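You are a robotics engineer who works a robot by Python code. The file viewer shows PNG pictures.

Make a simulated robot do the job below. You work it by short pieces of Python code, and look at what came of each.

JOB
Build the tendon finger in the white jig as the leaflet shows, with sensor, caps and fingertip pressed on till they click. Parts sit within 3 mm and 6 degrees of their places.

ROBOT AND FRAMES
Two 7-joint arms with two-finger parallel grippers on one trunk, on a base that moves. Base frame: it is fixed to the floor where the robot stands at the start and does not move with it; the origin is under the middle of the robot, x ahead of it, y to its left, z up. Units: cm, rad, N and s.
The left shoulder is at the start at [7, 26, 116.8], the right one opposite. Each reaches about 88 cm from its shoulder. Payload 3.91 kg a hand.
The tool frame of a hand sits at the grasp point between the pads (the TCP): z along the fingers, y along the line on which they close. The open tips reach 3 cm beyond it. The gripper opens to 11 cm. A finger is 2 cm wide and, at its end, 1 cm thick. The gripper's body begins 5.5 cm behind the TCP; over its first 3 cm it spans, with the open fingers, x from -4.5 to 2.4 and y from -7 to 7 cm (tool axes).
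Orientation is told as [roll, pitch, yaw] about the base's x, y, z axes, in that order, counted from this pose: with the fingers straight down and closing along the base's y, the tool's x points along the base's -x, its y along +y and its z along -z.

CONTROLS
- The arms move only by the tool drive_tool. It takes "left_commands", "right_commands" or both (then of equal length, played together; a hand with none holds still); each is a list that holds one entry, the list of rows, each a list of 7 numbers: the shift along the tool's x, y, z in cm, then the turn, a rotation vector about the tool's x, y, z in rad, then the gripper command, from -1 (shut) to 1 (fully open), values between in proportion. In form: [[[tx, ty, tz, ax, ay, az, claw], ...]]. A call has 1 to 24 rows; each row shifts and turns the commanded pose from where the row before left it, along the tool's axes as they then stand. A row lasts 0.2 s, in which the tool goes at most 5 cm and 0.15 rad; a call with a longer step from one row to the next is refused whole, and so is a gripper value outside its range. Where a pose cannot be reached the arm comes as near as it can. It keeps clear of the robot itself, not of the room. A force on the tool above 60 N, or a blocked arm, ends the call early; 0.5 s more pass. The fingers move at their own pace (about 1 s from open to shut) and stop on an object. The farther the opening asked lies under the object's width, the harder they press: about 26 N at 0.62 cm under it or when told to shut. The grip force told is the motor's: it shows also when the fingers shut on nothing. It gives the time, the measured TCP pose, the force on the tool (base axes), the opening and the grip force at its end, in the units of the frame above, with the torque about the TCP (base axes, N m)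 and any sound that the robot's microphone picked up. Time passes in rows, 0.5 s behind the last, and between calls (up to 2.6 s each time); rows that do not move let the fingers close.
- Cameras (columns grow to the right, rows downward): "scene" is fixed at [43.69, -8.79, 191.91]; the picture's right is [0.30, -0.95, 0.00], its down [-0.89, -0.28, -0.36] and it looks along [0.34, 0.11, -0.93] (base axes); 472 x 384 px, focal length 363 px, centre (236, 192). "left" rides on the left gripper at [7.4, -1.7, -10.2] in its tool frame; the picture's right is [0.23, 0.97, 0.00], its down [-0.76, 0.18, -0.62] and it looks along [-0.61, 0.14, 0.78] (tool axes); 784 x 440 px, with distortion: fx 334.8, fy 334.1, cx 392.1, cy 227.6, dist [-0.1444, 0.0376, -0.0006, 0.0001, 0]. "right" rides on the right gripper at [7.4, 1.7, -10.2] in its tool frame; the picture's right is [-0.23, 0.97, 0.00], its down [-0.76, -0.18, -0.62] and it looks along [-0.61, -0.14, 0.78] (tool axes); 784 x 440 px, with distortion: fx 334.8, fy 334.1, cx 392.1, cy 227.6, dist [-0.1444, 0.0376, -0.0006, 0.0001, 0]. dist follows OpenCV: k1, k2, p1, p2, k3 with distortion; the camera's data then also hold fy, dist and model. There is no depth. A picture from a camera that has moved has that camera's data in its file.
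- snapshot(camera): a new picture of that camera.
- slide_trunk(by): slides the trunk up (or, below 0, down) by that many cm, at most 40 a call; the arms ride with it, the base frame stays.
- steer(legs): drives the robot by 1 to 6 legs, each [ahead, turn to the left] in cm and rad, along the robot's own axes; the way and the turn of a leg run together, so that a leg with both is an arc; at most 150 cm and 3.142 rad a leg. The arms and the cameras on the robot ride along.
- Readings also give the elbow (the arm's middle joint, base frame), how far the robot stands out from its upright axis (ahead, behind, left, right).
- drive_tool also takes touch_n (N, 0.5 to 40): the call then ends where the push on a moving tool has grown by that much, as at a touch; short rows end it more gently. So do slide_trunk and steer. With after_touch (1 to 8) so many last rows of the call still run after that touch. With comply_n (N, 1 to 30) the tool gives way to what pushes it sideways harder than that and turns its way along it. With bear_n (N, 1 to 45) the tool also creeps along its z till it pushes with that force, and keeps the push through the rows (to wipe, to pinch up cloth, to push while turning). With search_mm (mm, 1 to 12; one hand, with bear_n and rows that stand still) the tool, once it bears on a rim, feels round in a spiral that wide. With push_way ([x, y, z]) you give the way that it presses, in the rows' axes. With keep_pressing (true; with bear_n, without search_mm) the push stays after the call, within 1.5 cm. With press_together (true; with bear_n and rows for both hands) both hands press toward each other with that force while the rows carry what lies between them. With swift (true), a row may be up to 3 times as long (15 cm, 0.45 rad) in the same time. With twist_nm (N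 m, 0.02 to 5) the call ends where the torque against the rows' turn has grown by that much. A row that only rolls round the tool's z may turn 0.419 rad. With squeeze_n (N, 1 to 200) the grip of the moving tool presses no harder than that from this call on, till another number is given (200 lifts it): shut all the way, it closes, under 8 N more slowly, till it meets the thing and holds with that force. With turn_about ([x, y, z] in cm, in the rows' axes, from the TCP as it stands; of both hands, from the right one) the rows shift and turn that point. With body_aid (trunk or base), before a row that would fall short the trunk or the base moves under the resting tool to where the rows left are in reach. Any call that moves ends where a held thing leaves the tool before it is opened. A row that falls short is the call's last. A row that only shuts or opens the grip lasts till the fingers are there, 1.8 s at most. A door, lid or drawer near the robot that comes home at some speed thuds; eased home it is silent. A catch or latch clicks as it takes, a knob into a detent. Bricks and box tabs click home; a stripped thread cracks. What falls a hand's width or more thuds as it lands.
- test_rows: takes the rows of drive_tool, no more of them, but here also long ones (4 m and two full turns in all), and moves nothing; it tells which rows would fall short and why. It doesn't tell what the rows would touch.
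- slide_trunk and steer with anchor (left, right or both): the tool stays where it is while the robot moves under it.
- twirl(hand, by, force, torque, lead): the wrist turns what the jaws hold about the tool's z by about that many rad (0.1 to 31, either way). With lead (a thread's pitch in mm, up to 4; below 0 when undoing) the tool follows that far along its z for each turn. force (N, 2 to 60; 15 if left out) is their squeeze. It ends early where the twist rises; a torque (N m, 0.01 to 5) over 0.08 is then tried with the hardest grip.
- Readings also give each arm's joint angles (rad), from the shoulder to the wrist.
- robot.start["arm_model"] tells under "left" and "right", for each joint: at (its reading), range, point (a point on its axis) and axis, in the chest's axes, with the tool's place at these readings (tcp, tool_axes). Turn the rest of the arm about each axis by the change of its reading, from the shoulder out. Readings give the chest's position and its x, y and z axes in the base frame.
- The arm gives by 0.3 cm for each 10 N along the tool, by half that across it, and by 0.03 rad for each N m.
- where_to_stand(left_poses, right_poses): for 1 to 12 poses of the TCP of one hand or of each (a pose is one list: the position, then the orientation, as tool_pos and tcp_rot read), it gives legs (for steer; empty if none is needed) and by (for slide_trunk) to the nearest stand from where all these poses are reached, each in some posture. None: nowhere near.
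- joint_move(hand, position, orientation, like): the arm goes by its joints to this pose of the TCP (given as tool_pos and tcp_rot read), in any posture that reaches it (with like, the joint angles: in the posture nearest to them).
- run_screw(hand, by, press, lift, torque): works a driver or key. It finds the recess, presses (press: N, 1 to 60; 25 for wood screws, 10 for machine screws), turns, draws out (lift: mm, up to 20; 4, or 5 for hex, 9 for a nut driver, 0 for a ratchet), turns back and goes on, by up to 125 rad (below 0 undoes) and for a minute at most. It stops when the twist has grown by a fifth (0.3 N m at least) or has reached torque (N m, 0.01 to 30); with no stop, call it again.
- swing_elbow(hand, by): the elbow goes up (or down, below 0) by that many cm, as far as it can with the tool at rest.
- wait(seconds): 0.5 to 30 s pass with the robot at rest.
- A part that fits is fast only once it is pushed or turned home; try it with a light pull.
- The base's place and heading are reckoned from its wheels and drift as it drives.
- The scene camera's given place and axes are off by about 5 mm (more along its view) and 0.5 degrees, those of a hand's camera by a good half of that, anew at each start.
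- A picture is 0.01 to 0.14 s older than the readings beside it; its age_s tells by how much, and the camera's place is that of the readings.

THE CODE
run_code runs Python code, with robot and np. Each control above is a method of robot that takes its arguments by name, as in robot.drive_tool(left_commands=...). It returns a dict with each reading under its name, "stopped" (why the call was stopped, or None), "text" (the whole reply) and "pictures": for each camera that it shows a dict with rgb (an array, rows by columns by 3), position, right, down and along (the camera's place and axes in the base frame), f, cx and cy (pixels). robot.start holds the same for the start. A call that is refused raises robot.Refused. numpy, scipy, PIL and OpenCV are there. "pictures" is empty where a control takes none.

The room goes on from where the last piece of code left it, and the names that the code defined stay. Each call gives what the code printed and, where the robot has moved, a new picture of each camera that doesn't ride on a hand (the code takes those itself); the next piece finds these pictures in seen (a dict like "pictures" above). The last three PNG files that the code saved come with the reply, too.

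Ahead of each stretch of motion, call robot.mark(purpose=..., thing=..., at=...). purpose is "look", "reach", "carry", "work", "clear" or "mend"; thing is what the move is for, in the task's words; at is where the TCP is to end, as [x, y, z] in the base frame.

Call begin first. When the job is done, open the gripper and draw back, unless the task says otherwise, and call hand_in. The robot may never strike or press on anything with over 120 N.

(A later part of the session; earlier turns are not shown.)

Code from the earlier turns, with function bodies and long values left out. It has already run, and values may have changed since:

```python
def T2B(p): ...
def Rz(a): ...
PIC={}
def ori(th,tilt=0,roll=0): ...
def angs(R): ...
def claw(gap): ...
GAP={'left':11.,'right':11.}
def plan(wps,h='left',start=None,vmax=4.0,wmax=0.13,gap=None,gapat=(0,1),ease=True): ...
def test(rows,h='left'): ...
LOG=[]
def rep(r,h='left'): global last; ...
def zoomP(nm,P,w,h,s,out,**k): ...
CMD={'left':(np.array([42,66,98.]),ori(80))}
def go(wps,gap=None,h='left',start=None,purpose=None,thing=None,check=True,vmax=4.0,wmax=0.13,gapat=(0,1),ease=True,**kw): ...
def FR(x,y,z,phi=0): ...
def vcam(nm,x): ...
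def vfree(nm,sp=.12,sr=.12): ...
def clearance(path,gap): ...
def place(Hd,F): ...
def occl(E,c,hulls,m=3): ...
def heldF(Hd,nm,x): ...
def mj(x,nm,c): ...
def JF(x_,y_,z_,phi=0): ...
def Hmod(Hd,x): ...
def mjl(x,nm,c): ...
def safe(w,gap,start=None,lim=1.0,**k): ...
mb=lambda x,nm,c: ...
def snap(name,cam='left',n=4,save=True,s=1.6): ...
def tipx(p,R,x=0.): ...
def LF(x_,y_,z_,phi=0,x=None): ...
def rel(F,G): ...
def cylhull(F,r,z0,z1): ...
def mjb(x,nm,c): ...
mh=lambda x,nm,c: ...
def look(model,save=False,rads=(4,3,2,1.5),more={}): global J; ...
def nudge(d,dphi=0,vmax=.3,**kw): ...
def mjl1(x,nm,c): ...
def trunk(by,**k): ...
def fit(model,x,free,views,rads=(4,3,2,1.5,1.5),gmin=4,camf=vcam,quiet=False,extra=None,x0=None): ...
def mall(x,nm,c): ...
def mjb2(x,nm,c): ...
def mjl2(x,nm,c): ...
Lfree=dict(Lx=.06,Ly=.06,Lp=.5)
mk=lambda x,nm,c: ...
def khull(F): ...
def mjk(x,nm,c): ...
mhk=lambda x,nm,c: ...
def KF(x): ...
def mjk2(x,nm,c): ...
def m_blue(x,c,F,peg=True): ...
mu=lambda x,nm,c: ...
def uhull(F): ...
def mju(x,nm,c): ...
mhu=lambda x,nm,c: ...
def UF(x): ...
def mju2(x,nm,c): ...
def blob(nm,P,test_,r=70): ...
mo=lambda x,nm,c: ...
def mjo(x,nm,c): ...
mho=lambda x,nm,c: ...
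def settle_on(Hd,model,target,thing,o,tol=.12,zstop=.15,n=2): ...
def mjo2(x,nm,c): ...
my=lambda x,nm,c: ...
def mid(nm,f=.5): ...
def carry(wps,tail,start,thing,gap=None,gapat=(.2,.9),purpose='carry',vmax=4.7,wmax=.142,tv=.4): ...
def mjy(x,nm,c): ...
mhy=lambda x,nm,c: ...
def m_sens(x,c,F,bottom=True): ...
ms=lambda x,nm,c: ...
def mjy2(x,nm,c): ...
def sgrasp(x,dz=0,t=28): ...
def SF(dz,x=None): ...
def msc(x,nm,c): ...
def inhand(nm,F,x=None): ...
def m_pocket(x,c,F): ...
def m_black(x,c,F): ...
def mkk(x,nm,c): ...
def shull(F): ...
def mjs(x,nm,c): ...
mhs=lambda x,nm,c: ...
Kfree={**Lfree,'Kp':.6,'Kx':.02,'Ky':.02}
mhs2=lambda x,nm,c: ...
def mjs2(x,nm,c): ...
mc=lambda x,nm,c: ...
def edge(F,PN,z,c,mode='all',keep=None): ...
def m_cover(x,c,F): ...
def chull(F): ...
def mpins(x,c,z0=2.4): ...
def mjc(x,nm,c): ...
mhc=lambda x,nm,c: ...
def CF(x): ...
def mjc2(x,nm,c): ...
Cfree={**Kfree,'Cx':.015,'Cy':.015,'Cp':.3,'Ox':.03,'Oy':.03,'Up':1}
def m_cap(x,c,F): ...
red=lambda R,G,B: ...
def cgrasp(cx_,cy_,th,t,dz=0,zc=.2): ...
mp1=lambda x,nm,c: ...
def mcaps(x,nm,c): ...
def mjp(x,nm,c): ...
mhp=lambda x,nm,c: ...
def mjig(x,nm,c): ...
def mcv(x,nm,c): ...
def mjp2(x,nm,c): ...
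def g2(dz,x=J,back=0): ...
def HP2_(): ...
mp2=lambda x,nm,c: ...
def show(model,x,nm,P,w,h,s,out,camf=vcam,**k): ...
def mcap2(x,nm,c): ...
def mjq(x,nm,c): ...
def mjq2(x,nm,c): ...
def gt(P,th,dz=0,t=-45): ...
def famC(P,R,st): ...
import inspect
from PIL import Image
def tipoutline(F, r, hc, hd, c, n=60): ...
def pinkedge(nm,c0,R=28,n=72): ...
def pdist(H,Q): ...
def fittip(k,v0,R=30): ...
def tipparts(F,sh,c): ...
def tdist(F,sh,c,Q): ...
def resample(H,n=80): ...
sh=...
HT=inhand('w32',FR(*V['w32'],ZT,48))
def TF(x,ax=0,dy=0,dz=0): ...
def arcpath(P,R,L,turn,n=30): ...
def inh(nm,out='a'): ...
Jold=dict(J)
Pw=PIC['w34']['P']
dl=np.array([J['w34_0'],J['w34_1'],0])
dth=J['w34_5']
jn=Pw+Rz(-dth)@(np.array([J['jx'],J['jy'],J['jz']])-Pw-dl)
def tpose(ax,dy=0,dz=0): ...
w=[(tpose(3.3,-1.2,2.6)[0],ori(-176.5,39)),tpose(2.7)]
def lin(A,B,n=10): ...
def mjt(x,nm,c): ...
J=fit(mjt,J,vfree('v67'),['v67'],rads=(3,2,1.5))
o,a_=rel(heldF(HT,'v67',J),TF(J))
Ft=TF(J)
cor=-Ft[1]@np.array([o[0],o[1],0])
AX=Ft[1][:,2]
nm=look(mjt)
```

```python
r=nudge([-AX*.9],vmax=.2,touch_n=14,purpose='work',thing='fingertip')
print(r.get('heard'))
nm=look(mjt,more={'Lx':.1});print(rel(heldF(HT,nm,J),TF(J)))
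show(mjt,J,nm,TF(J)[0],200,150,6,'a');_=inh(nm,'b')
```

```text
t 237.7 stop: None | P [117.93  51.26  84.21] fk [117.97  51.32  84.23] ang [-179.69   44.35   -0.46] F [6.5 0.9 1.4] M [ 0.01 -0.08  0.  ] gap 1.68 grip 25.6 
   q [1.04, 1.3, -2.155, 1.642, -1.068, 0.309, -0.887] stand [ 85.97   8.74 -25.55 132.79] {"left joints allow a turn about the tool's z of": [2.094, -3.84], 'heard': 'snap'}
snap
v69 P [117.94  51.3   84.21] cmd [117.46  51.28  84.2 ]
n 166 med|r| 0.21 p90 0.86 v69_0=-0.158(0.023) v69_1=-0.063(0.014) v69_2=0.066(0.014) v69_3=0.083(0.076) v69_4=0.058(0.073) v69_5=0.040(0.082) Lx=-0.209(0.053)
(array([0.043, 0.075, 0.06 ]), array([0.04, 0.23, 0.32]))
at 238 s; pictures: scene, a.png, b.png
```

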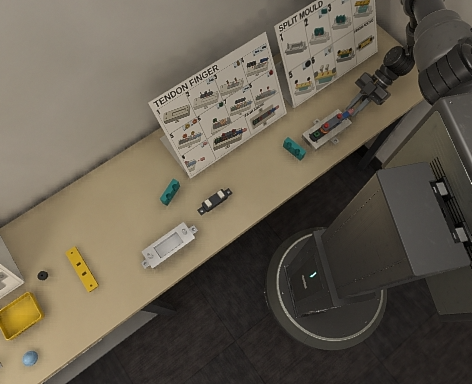

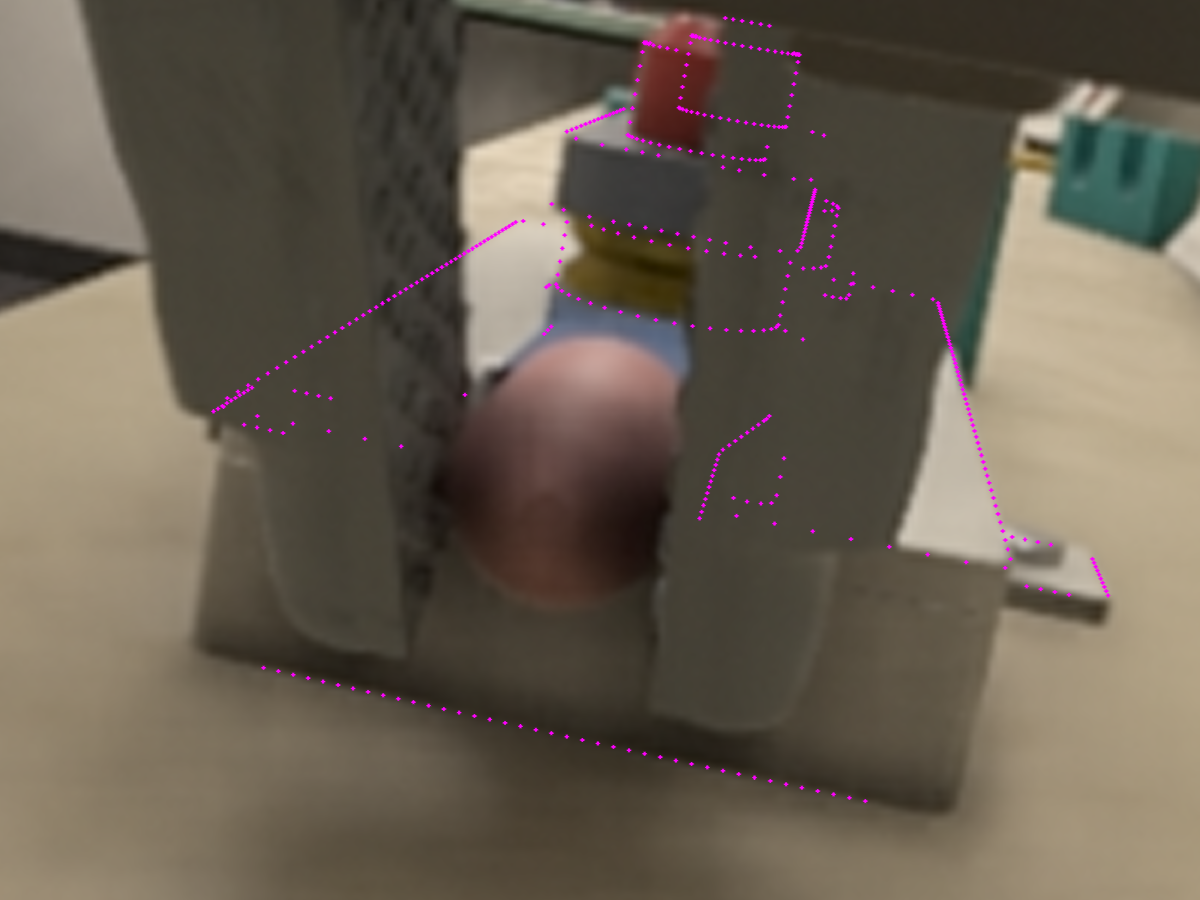

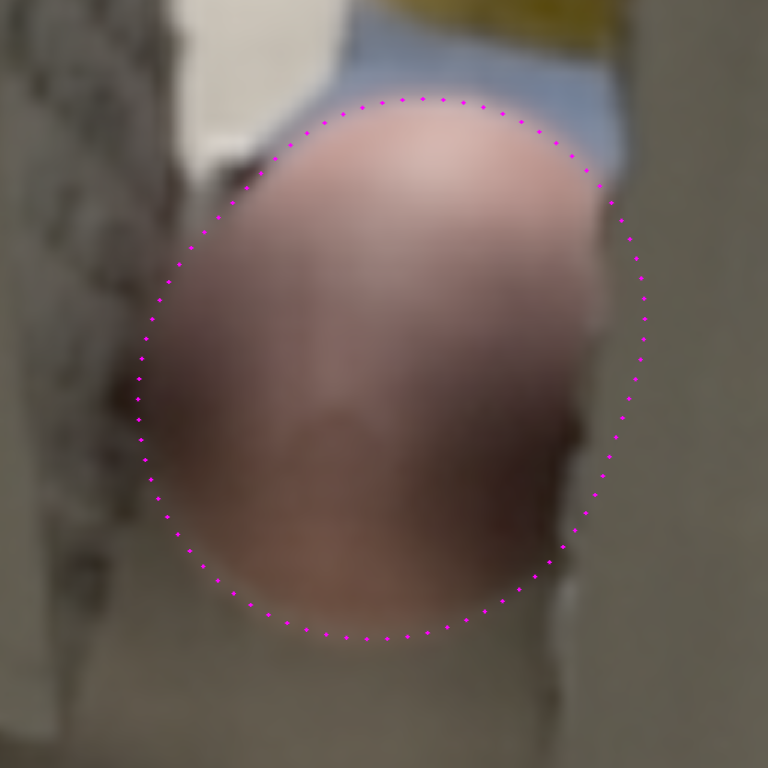

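```python
r=nudge([AX*1.0],vmax=.25,touch_n=11,purpose='work',thing='fingertip')
print(r.get('heard'))
nm=look(mjt,more={'Lx':.3});print(rel(heldF(HT,nm,J),TF(J)))
show(mjt,J,nm,TF(J)[0],200,150,6,'a')
```

```text
t 239.3 stop: None | P [118.08  51.41  84.18] fk [118.17  51.32  84.36] ang [-179.4    44.75   -0.69] F [-6.5 -0.5  0.2] M [-0.06  0.1   0.  ] gap 1.68 grip 26.1 
   q [1.042, 1.288, -2.155, 1.613, -1.082, 0.332, -0.902] stand [ 85.7    8.59 -25.55 132.95] {"left joints allow a turn about the tool's z of": [2.094, -3.84]}
None
v70 P [118.18  51.4   84.23] cmd [118.46  51.28  84.2 ]
n 174 med|r| 0.26 p90 1.17 v70_0=0.008(0.025) v70_1=0.012(0.014) v70_2=0.139(0.014) v70_3=-0.037(0.077) v70_4=-0.076(0.072) v70_5=0.031(0.080) Lx=-0.306(0.059)
(array([ 0.159, -0.084,  0.557]), array([ 0.13, -0.17,  0.3 ]))
at 239 s; pictures: scene, a.png
```

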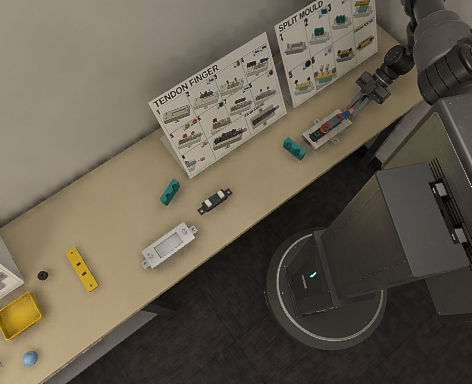

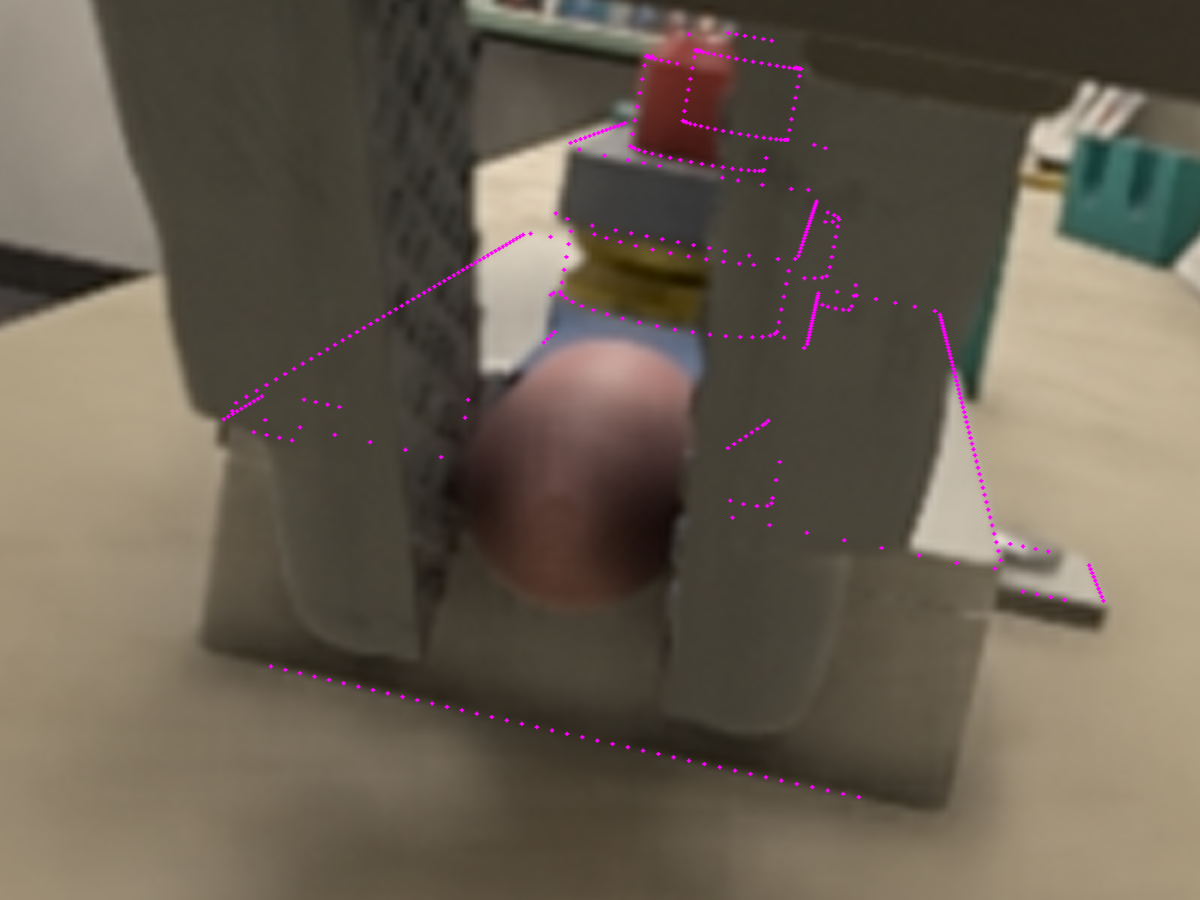

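```python
P1,R1=CMD['left'];P1=P1-AX*.4
w=[(P1+[1.0,0,2.6],R1),(P1+[1.8,-1,6.5],ori(-176,36)),([119,45.5,95],ori(-160,18))]
rows,path=plan(w,start=(P1,R1),vmax=3,wmax=.12);print(clearance(path,4));test(rows)
robot.mark(purpose='clear',thing='fingertip',at=T2B(P1).round(1).tolist())
r=rep(robot.drive_tool(left_commands=[[[*map(float,R1.T@(-AX*.4)),0,0,0,claw(0)],[0,0,0,0,0,0,claw(4.0)]]]));GAP['left']=4.0;CMD['left']=(P1,R1)
assert r['left_finger_gap']>3.5
r=go(w,vmax=3,wmax=.12,purpose='clear',thing='fingertip')
J['Lx']=0.
snap('w35')
def mfin(x,nm,c): return occl(mjq2(x,nm,c),c,[cylhull(TF(x),.9,0,2.4)],2)
J=fit(mjig,J,vfree('w35',.3,.3),['w35'],rads=(4,3,2,1.5))
J=fit(mfin,J,{**vfree('w35',.3,.3),'Lx':.1,'Ly':.1,'Lp':.8,'Lz':.05,'Up':2,'Kp':1,'P1z':.05,'P2z':.05},['w35'],rads=(4,3,2,1.5))
zoomP('w35',[110,51.3,82.5],200,230,4.8,'a');zoomP('w35',TF(J,.8)[0],80,80,11,'b',cam=vcam('w35',J),dots=resample(tipoutline(TF(J),*sh,vcam('w35',J)))[0]);
```

```text
{'leaf': 19.9, 'leaf2': 9.1, 'leaf3': 99.0, 'wall': 29.1, 'table': 2.2}
9 every row is in reach
t 240.1 stop: None | P [118.19  51.29  84.23] fk [118.02  51.29  84.27] ang [-179.75   44.69   -0.29] F [-0.4  0.6  0.2] M [0.   0.05 0.01] gap 4.0 grip 0.2 
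   q [1.038, 1.295, -2.152, 1.625, -1.075, 0.323, -0.899] stand [ 85.7    8.66 -25.67 132.85] {"left joints allow a turn about the tool's z of": [2.094, -3.84]}
t 242.2 stop: None | P [119.16  45.37  95.11] fk [119.03  45.45  95.08] ang [-159.75   17.82   -0.17] F [-0.3 -0.7  0. ] M [0.04 0.03 0.02] gap 4.0 grip 0.0 
   q [1.279, 1.745, -1.944, 2.3, -1.119, -0.086, -0.312] stand [ 85.68   8.67 -25.55 132.85] {"left joints allow a turn about the tool's z of": [2.618, -3.316]}
w35 P [119.12  45.4   95.1 ] cmd [119.   45.5  95. ]
n 154 med|r| 0.06 p90 0.20 w35_0=0.057(0.023) w35_1=0.027(0.034) w35_2=0.064(0.041) w35_3=0.118(0.129) w35_4=-0.015(0.094) w35_5=-0.007(0.048)
n 498 med|r| 0.13 p90 0.60 w35_0=0.026(0.019) w35_1=-0.003(0.028) w35_2=0.063(0.035) w35_3=0.242(0.104) w35_4=-0.109(0.071) w35_5=-0.013(0.044) Lx=0.113(0.030) Ly=0.006(0.008) Lp=-0.123(0.086) Lz=-0.350(0.029) Up=-0.137(0.199) Kp=0.238(0.200) P1z=3.149(0.013) P2z=3.127(0.013)
at 242 s; pictures: scene, w35.png, a.png, b.png
```

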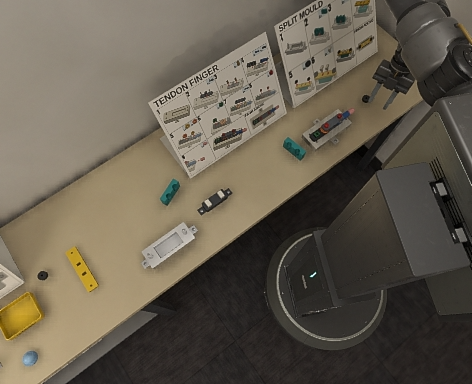

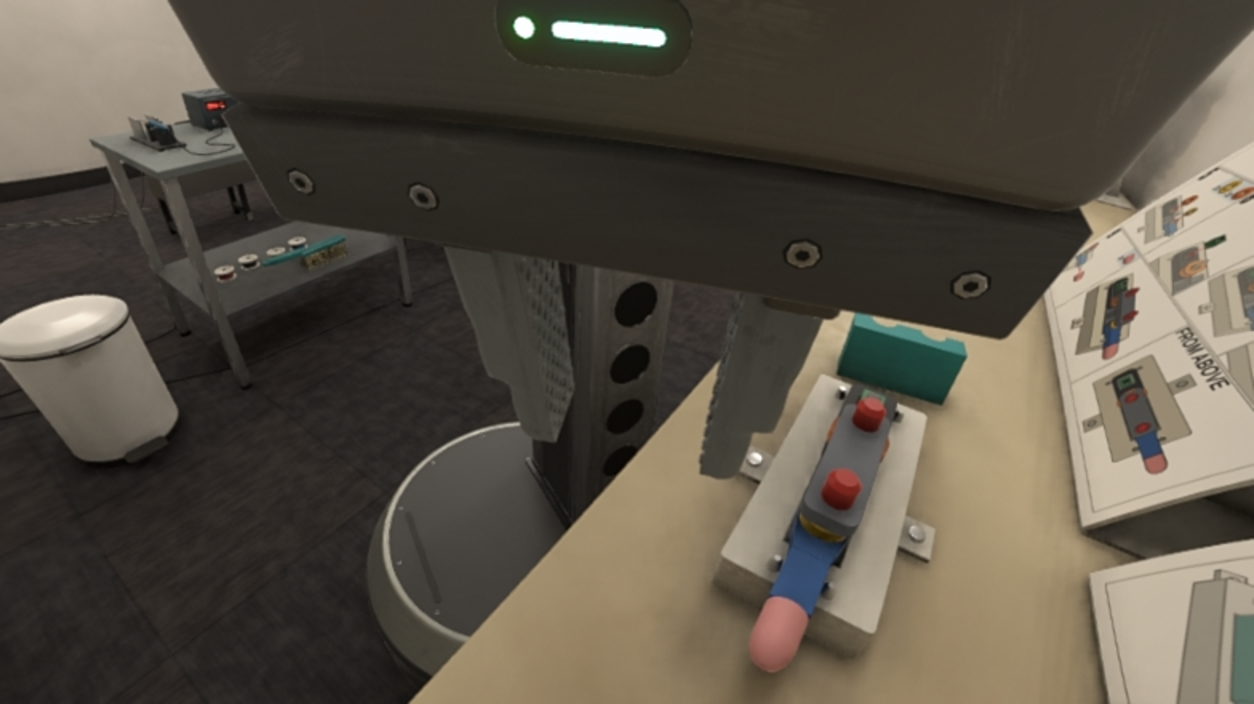

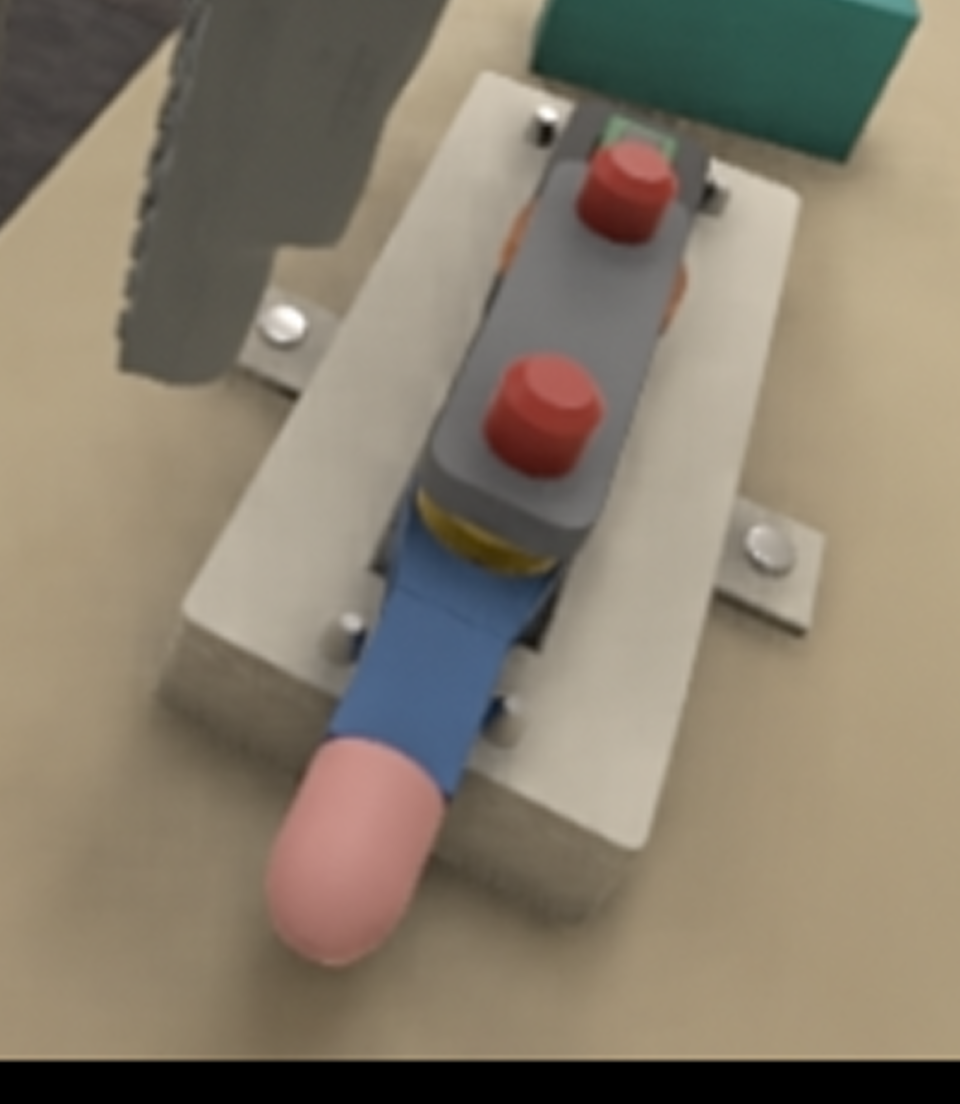

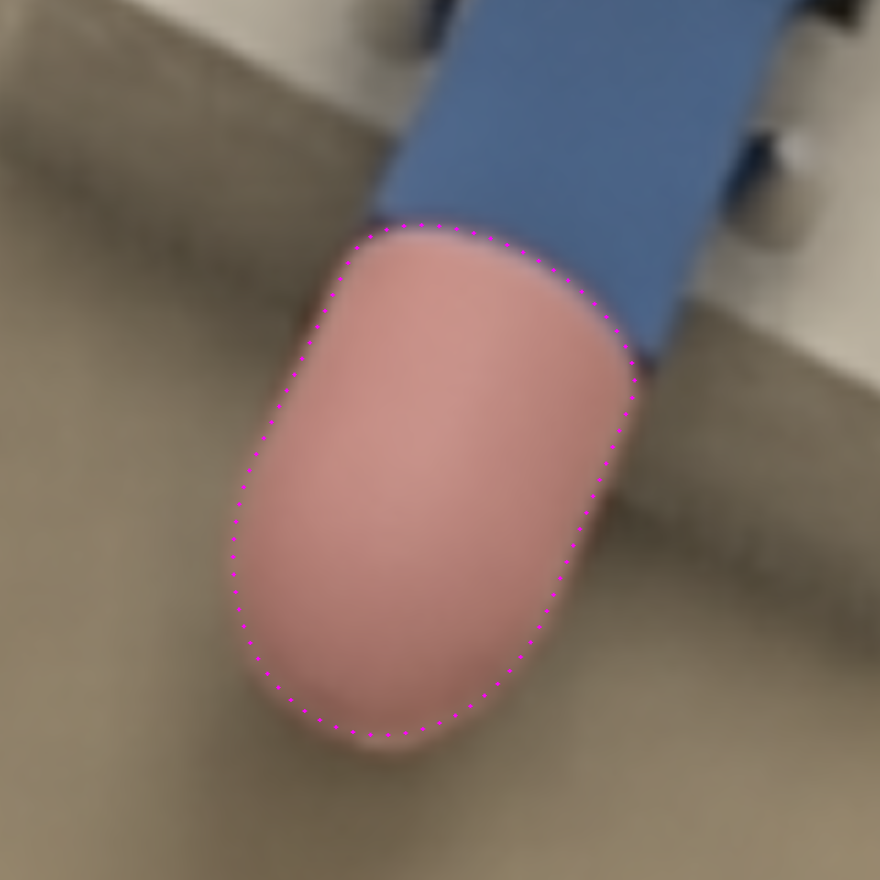

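```python
snap('S4',cam='scene',s=3)
A_,B_=PIC['S']['rgb'].astype(float),PIC['S4']['rgb']
D_=np.abs(A_*np.median(B_[200:330,40:130])/np.median(A_[200:330,40:130])-B_).max(2)
Image.fromarray(np.clip(D_*4,0,255).astype(np.uint8)).resize((472*2,384*2),Image.BICUBIC).save('d.png')
Image.fromarray(B_[25:185,140:380].clip(0,255).astype(np.uint8)).resize((240*6,160*6),Image.BICUBIC).save('e.png')
print([(l['time'],l['heard']) for l in LOG if l.get('heard')],[(l['time'],l['stopped']) for l in LOG if l.get('stopped')])
print(max(np.linalg.norm(l['left_force']) for l in LOG))
```

```text
[(147.7, 'snap'), (189.5, 'snap'), (210.5, 'snap'), (237.7, 'snap')] [(25.8, "stopped in row 6 (left hand): the force on the tool changed by as much as was asked; the commanded pose now lies on the row's line, as far along as the tool got"), (41.4, "stopped in row 15 (left hand): the force on the tool changed by as much as was asked; the commanded pose now lies on the row's line, as far along as the tool got"), (56.4, "stopped in row 16 (left hand): the force on the tool changed by as much as was asked; the commanded pose now lies on the row's line, as far along as the tool got"), (75.0, "stopped in row 10 (left hand): the force on the tool changed by as much as was asked; the commanded pose now lies on the row's line, as far along as the tool got"), (94.2, "stopped in row 10 (left hand): the force on the tool changed by as much as was asked; the commanded pose now lies on the row's line, as far along as the tool got"), (108.3, "stopped in row 7 (left hand): the force on the tool changed by as much as was asked; the commanded pose now lies on the row's line, as far along as the tool got"), (124.2, "stopped in row 8 (left hand): the force on the tool changed by as much as was asked; the commanded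 pose now lies on the row's line, as far along as the tool got"), (145.6, "stopped in row 5 (left hand): the force on the tool changed by as much as was asked; the commanded pose now lies on the row's line, as far along as the tool got"), (170.8, "stopped in row 12 (left hand): the force on the tool changed by as much as was asked; the commanded pose now lies on the row's line, as far along as the tool got"), (187.5, "stopped in row 9 (left hand): the force on the tool changed by as much as was asked; the commanded pose now lies on the row's line, as far along as the tool got"), (209.0, "stopped in row 9 (left hand): the force on the tool changed by as much as was asked; the commanded pose now lies on the row's line, as far along as the tool got")]
11.766052864066182
at 242 s; pictures: S4.png, d.png, e.png
```

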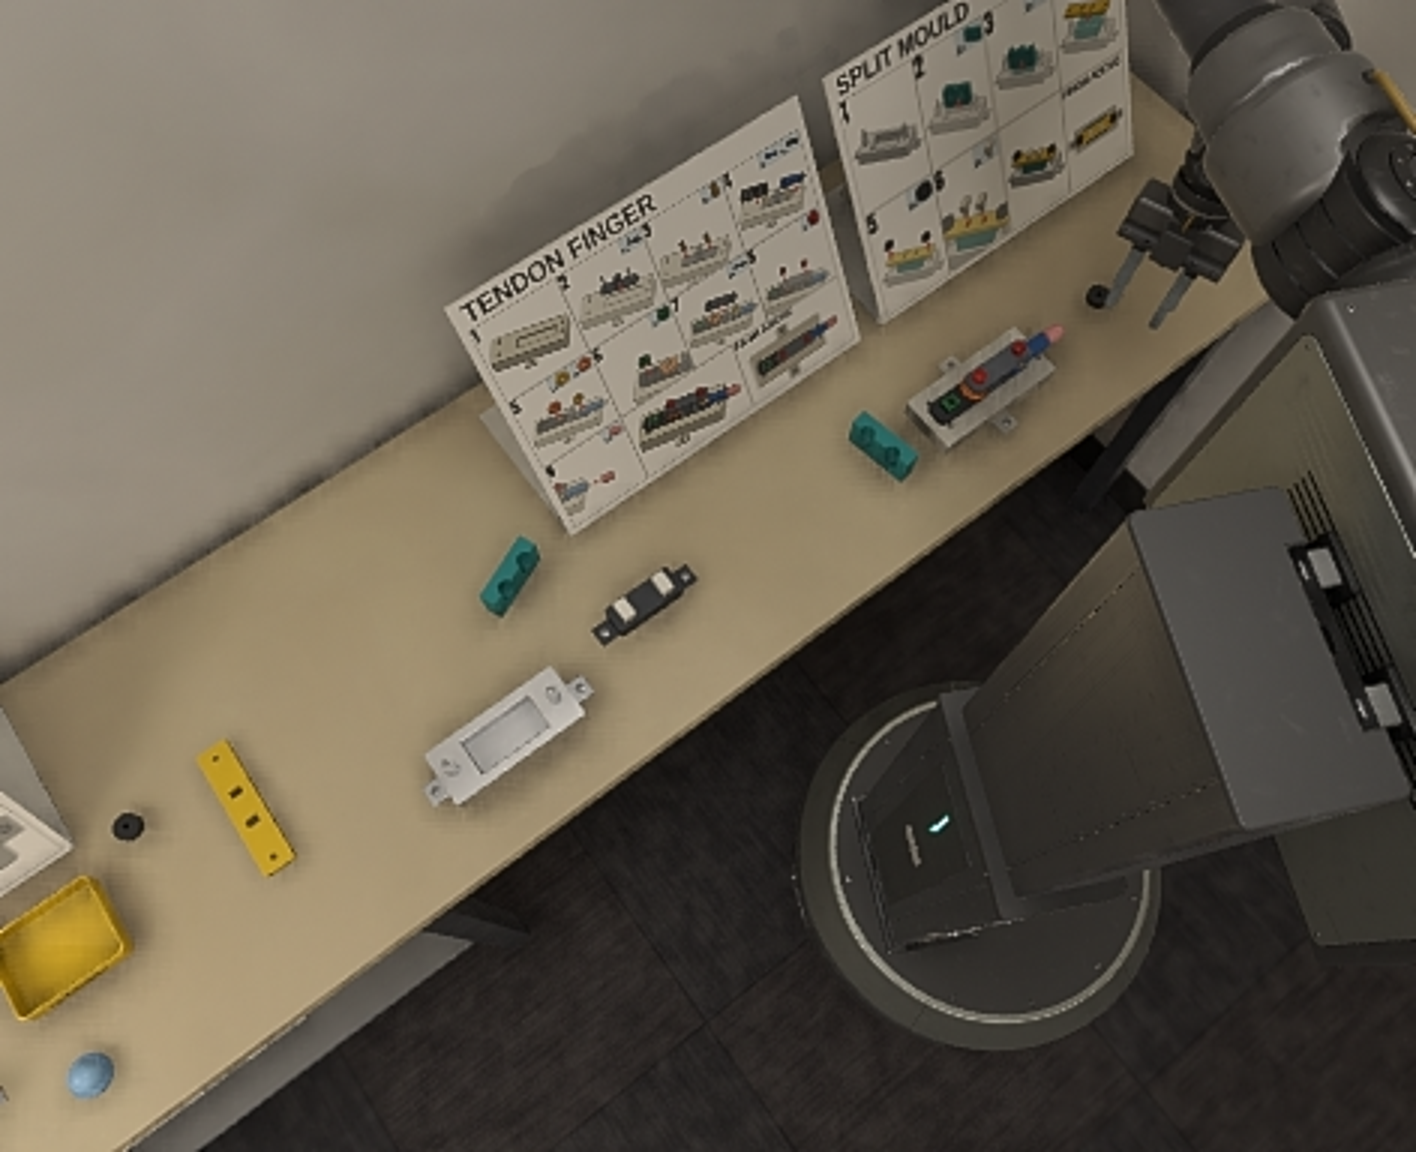

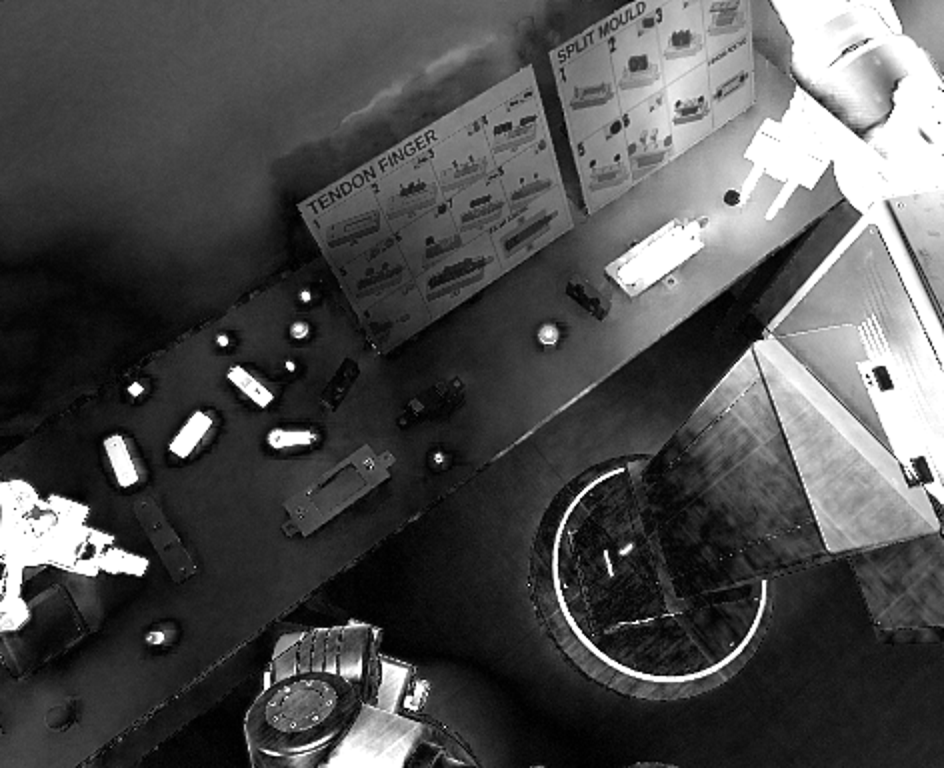

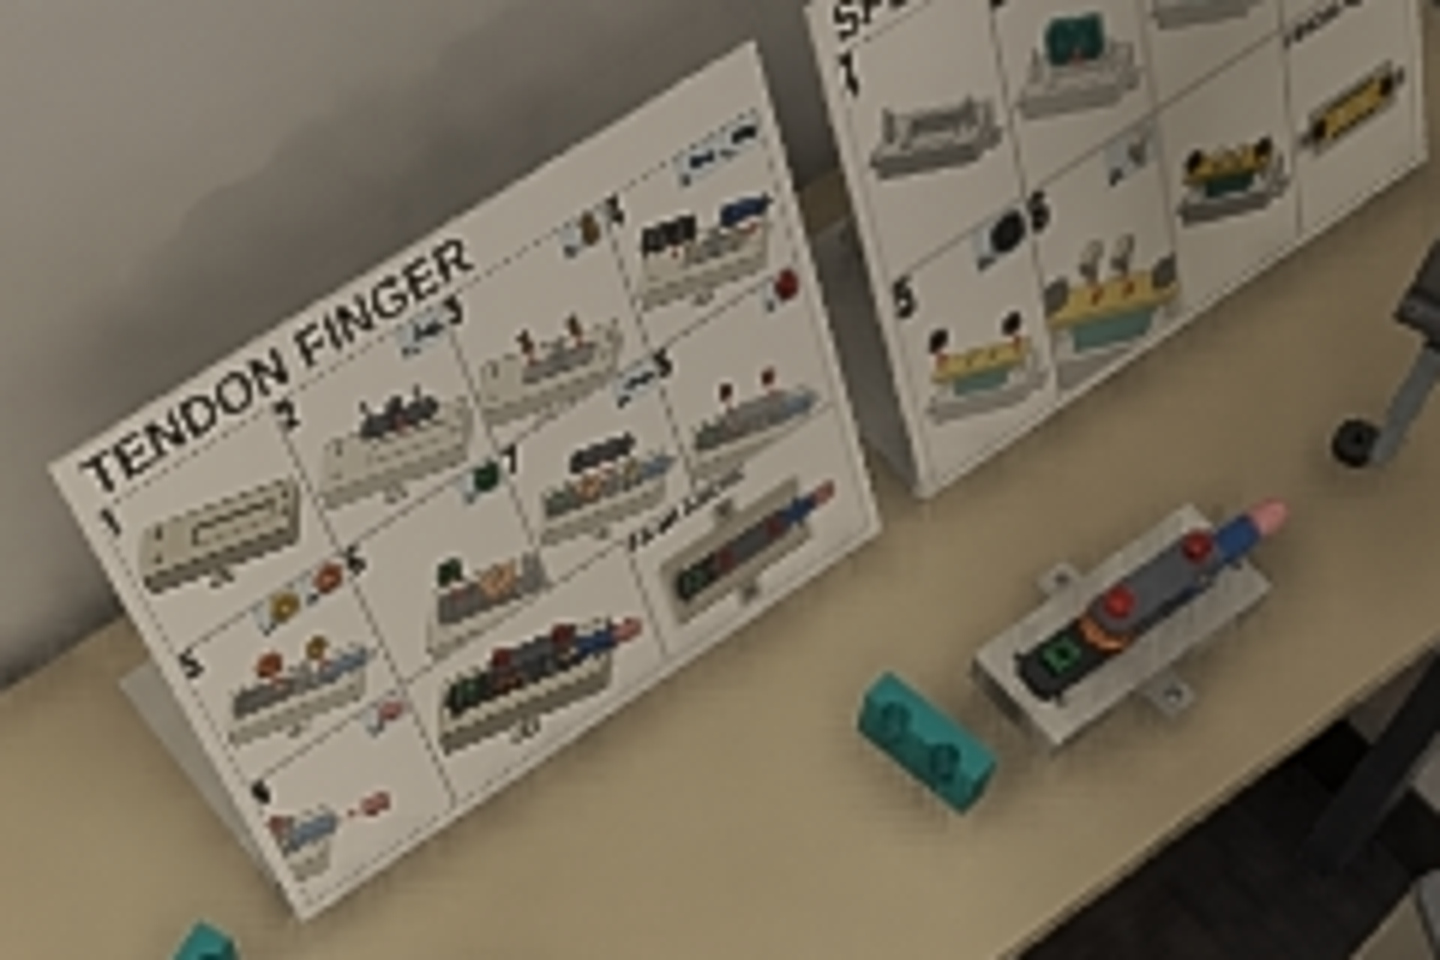

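Request:
hand_in()

```text
Handed in.
```

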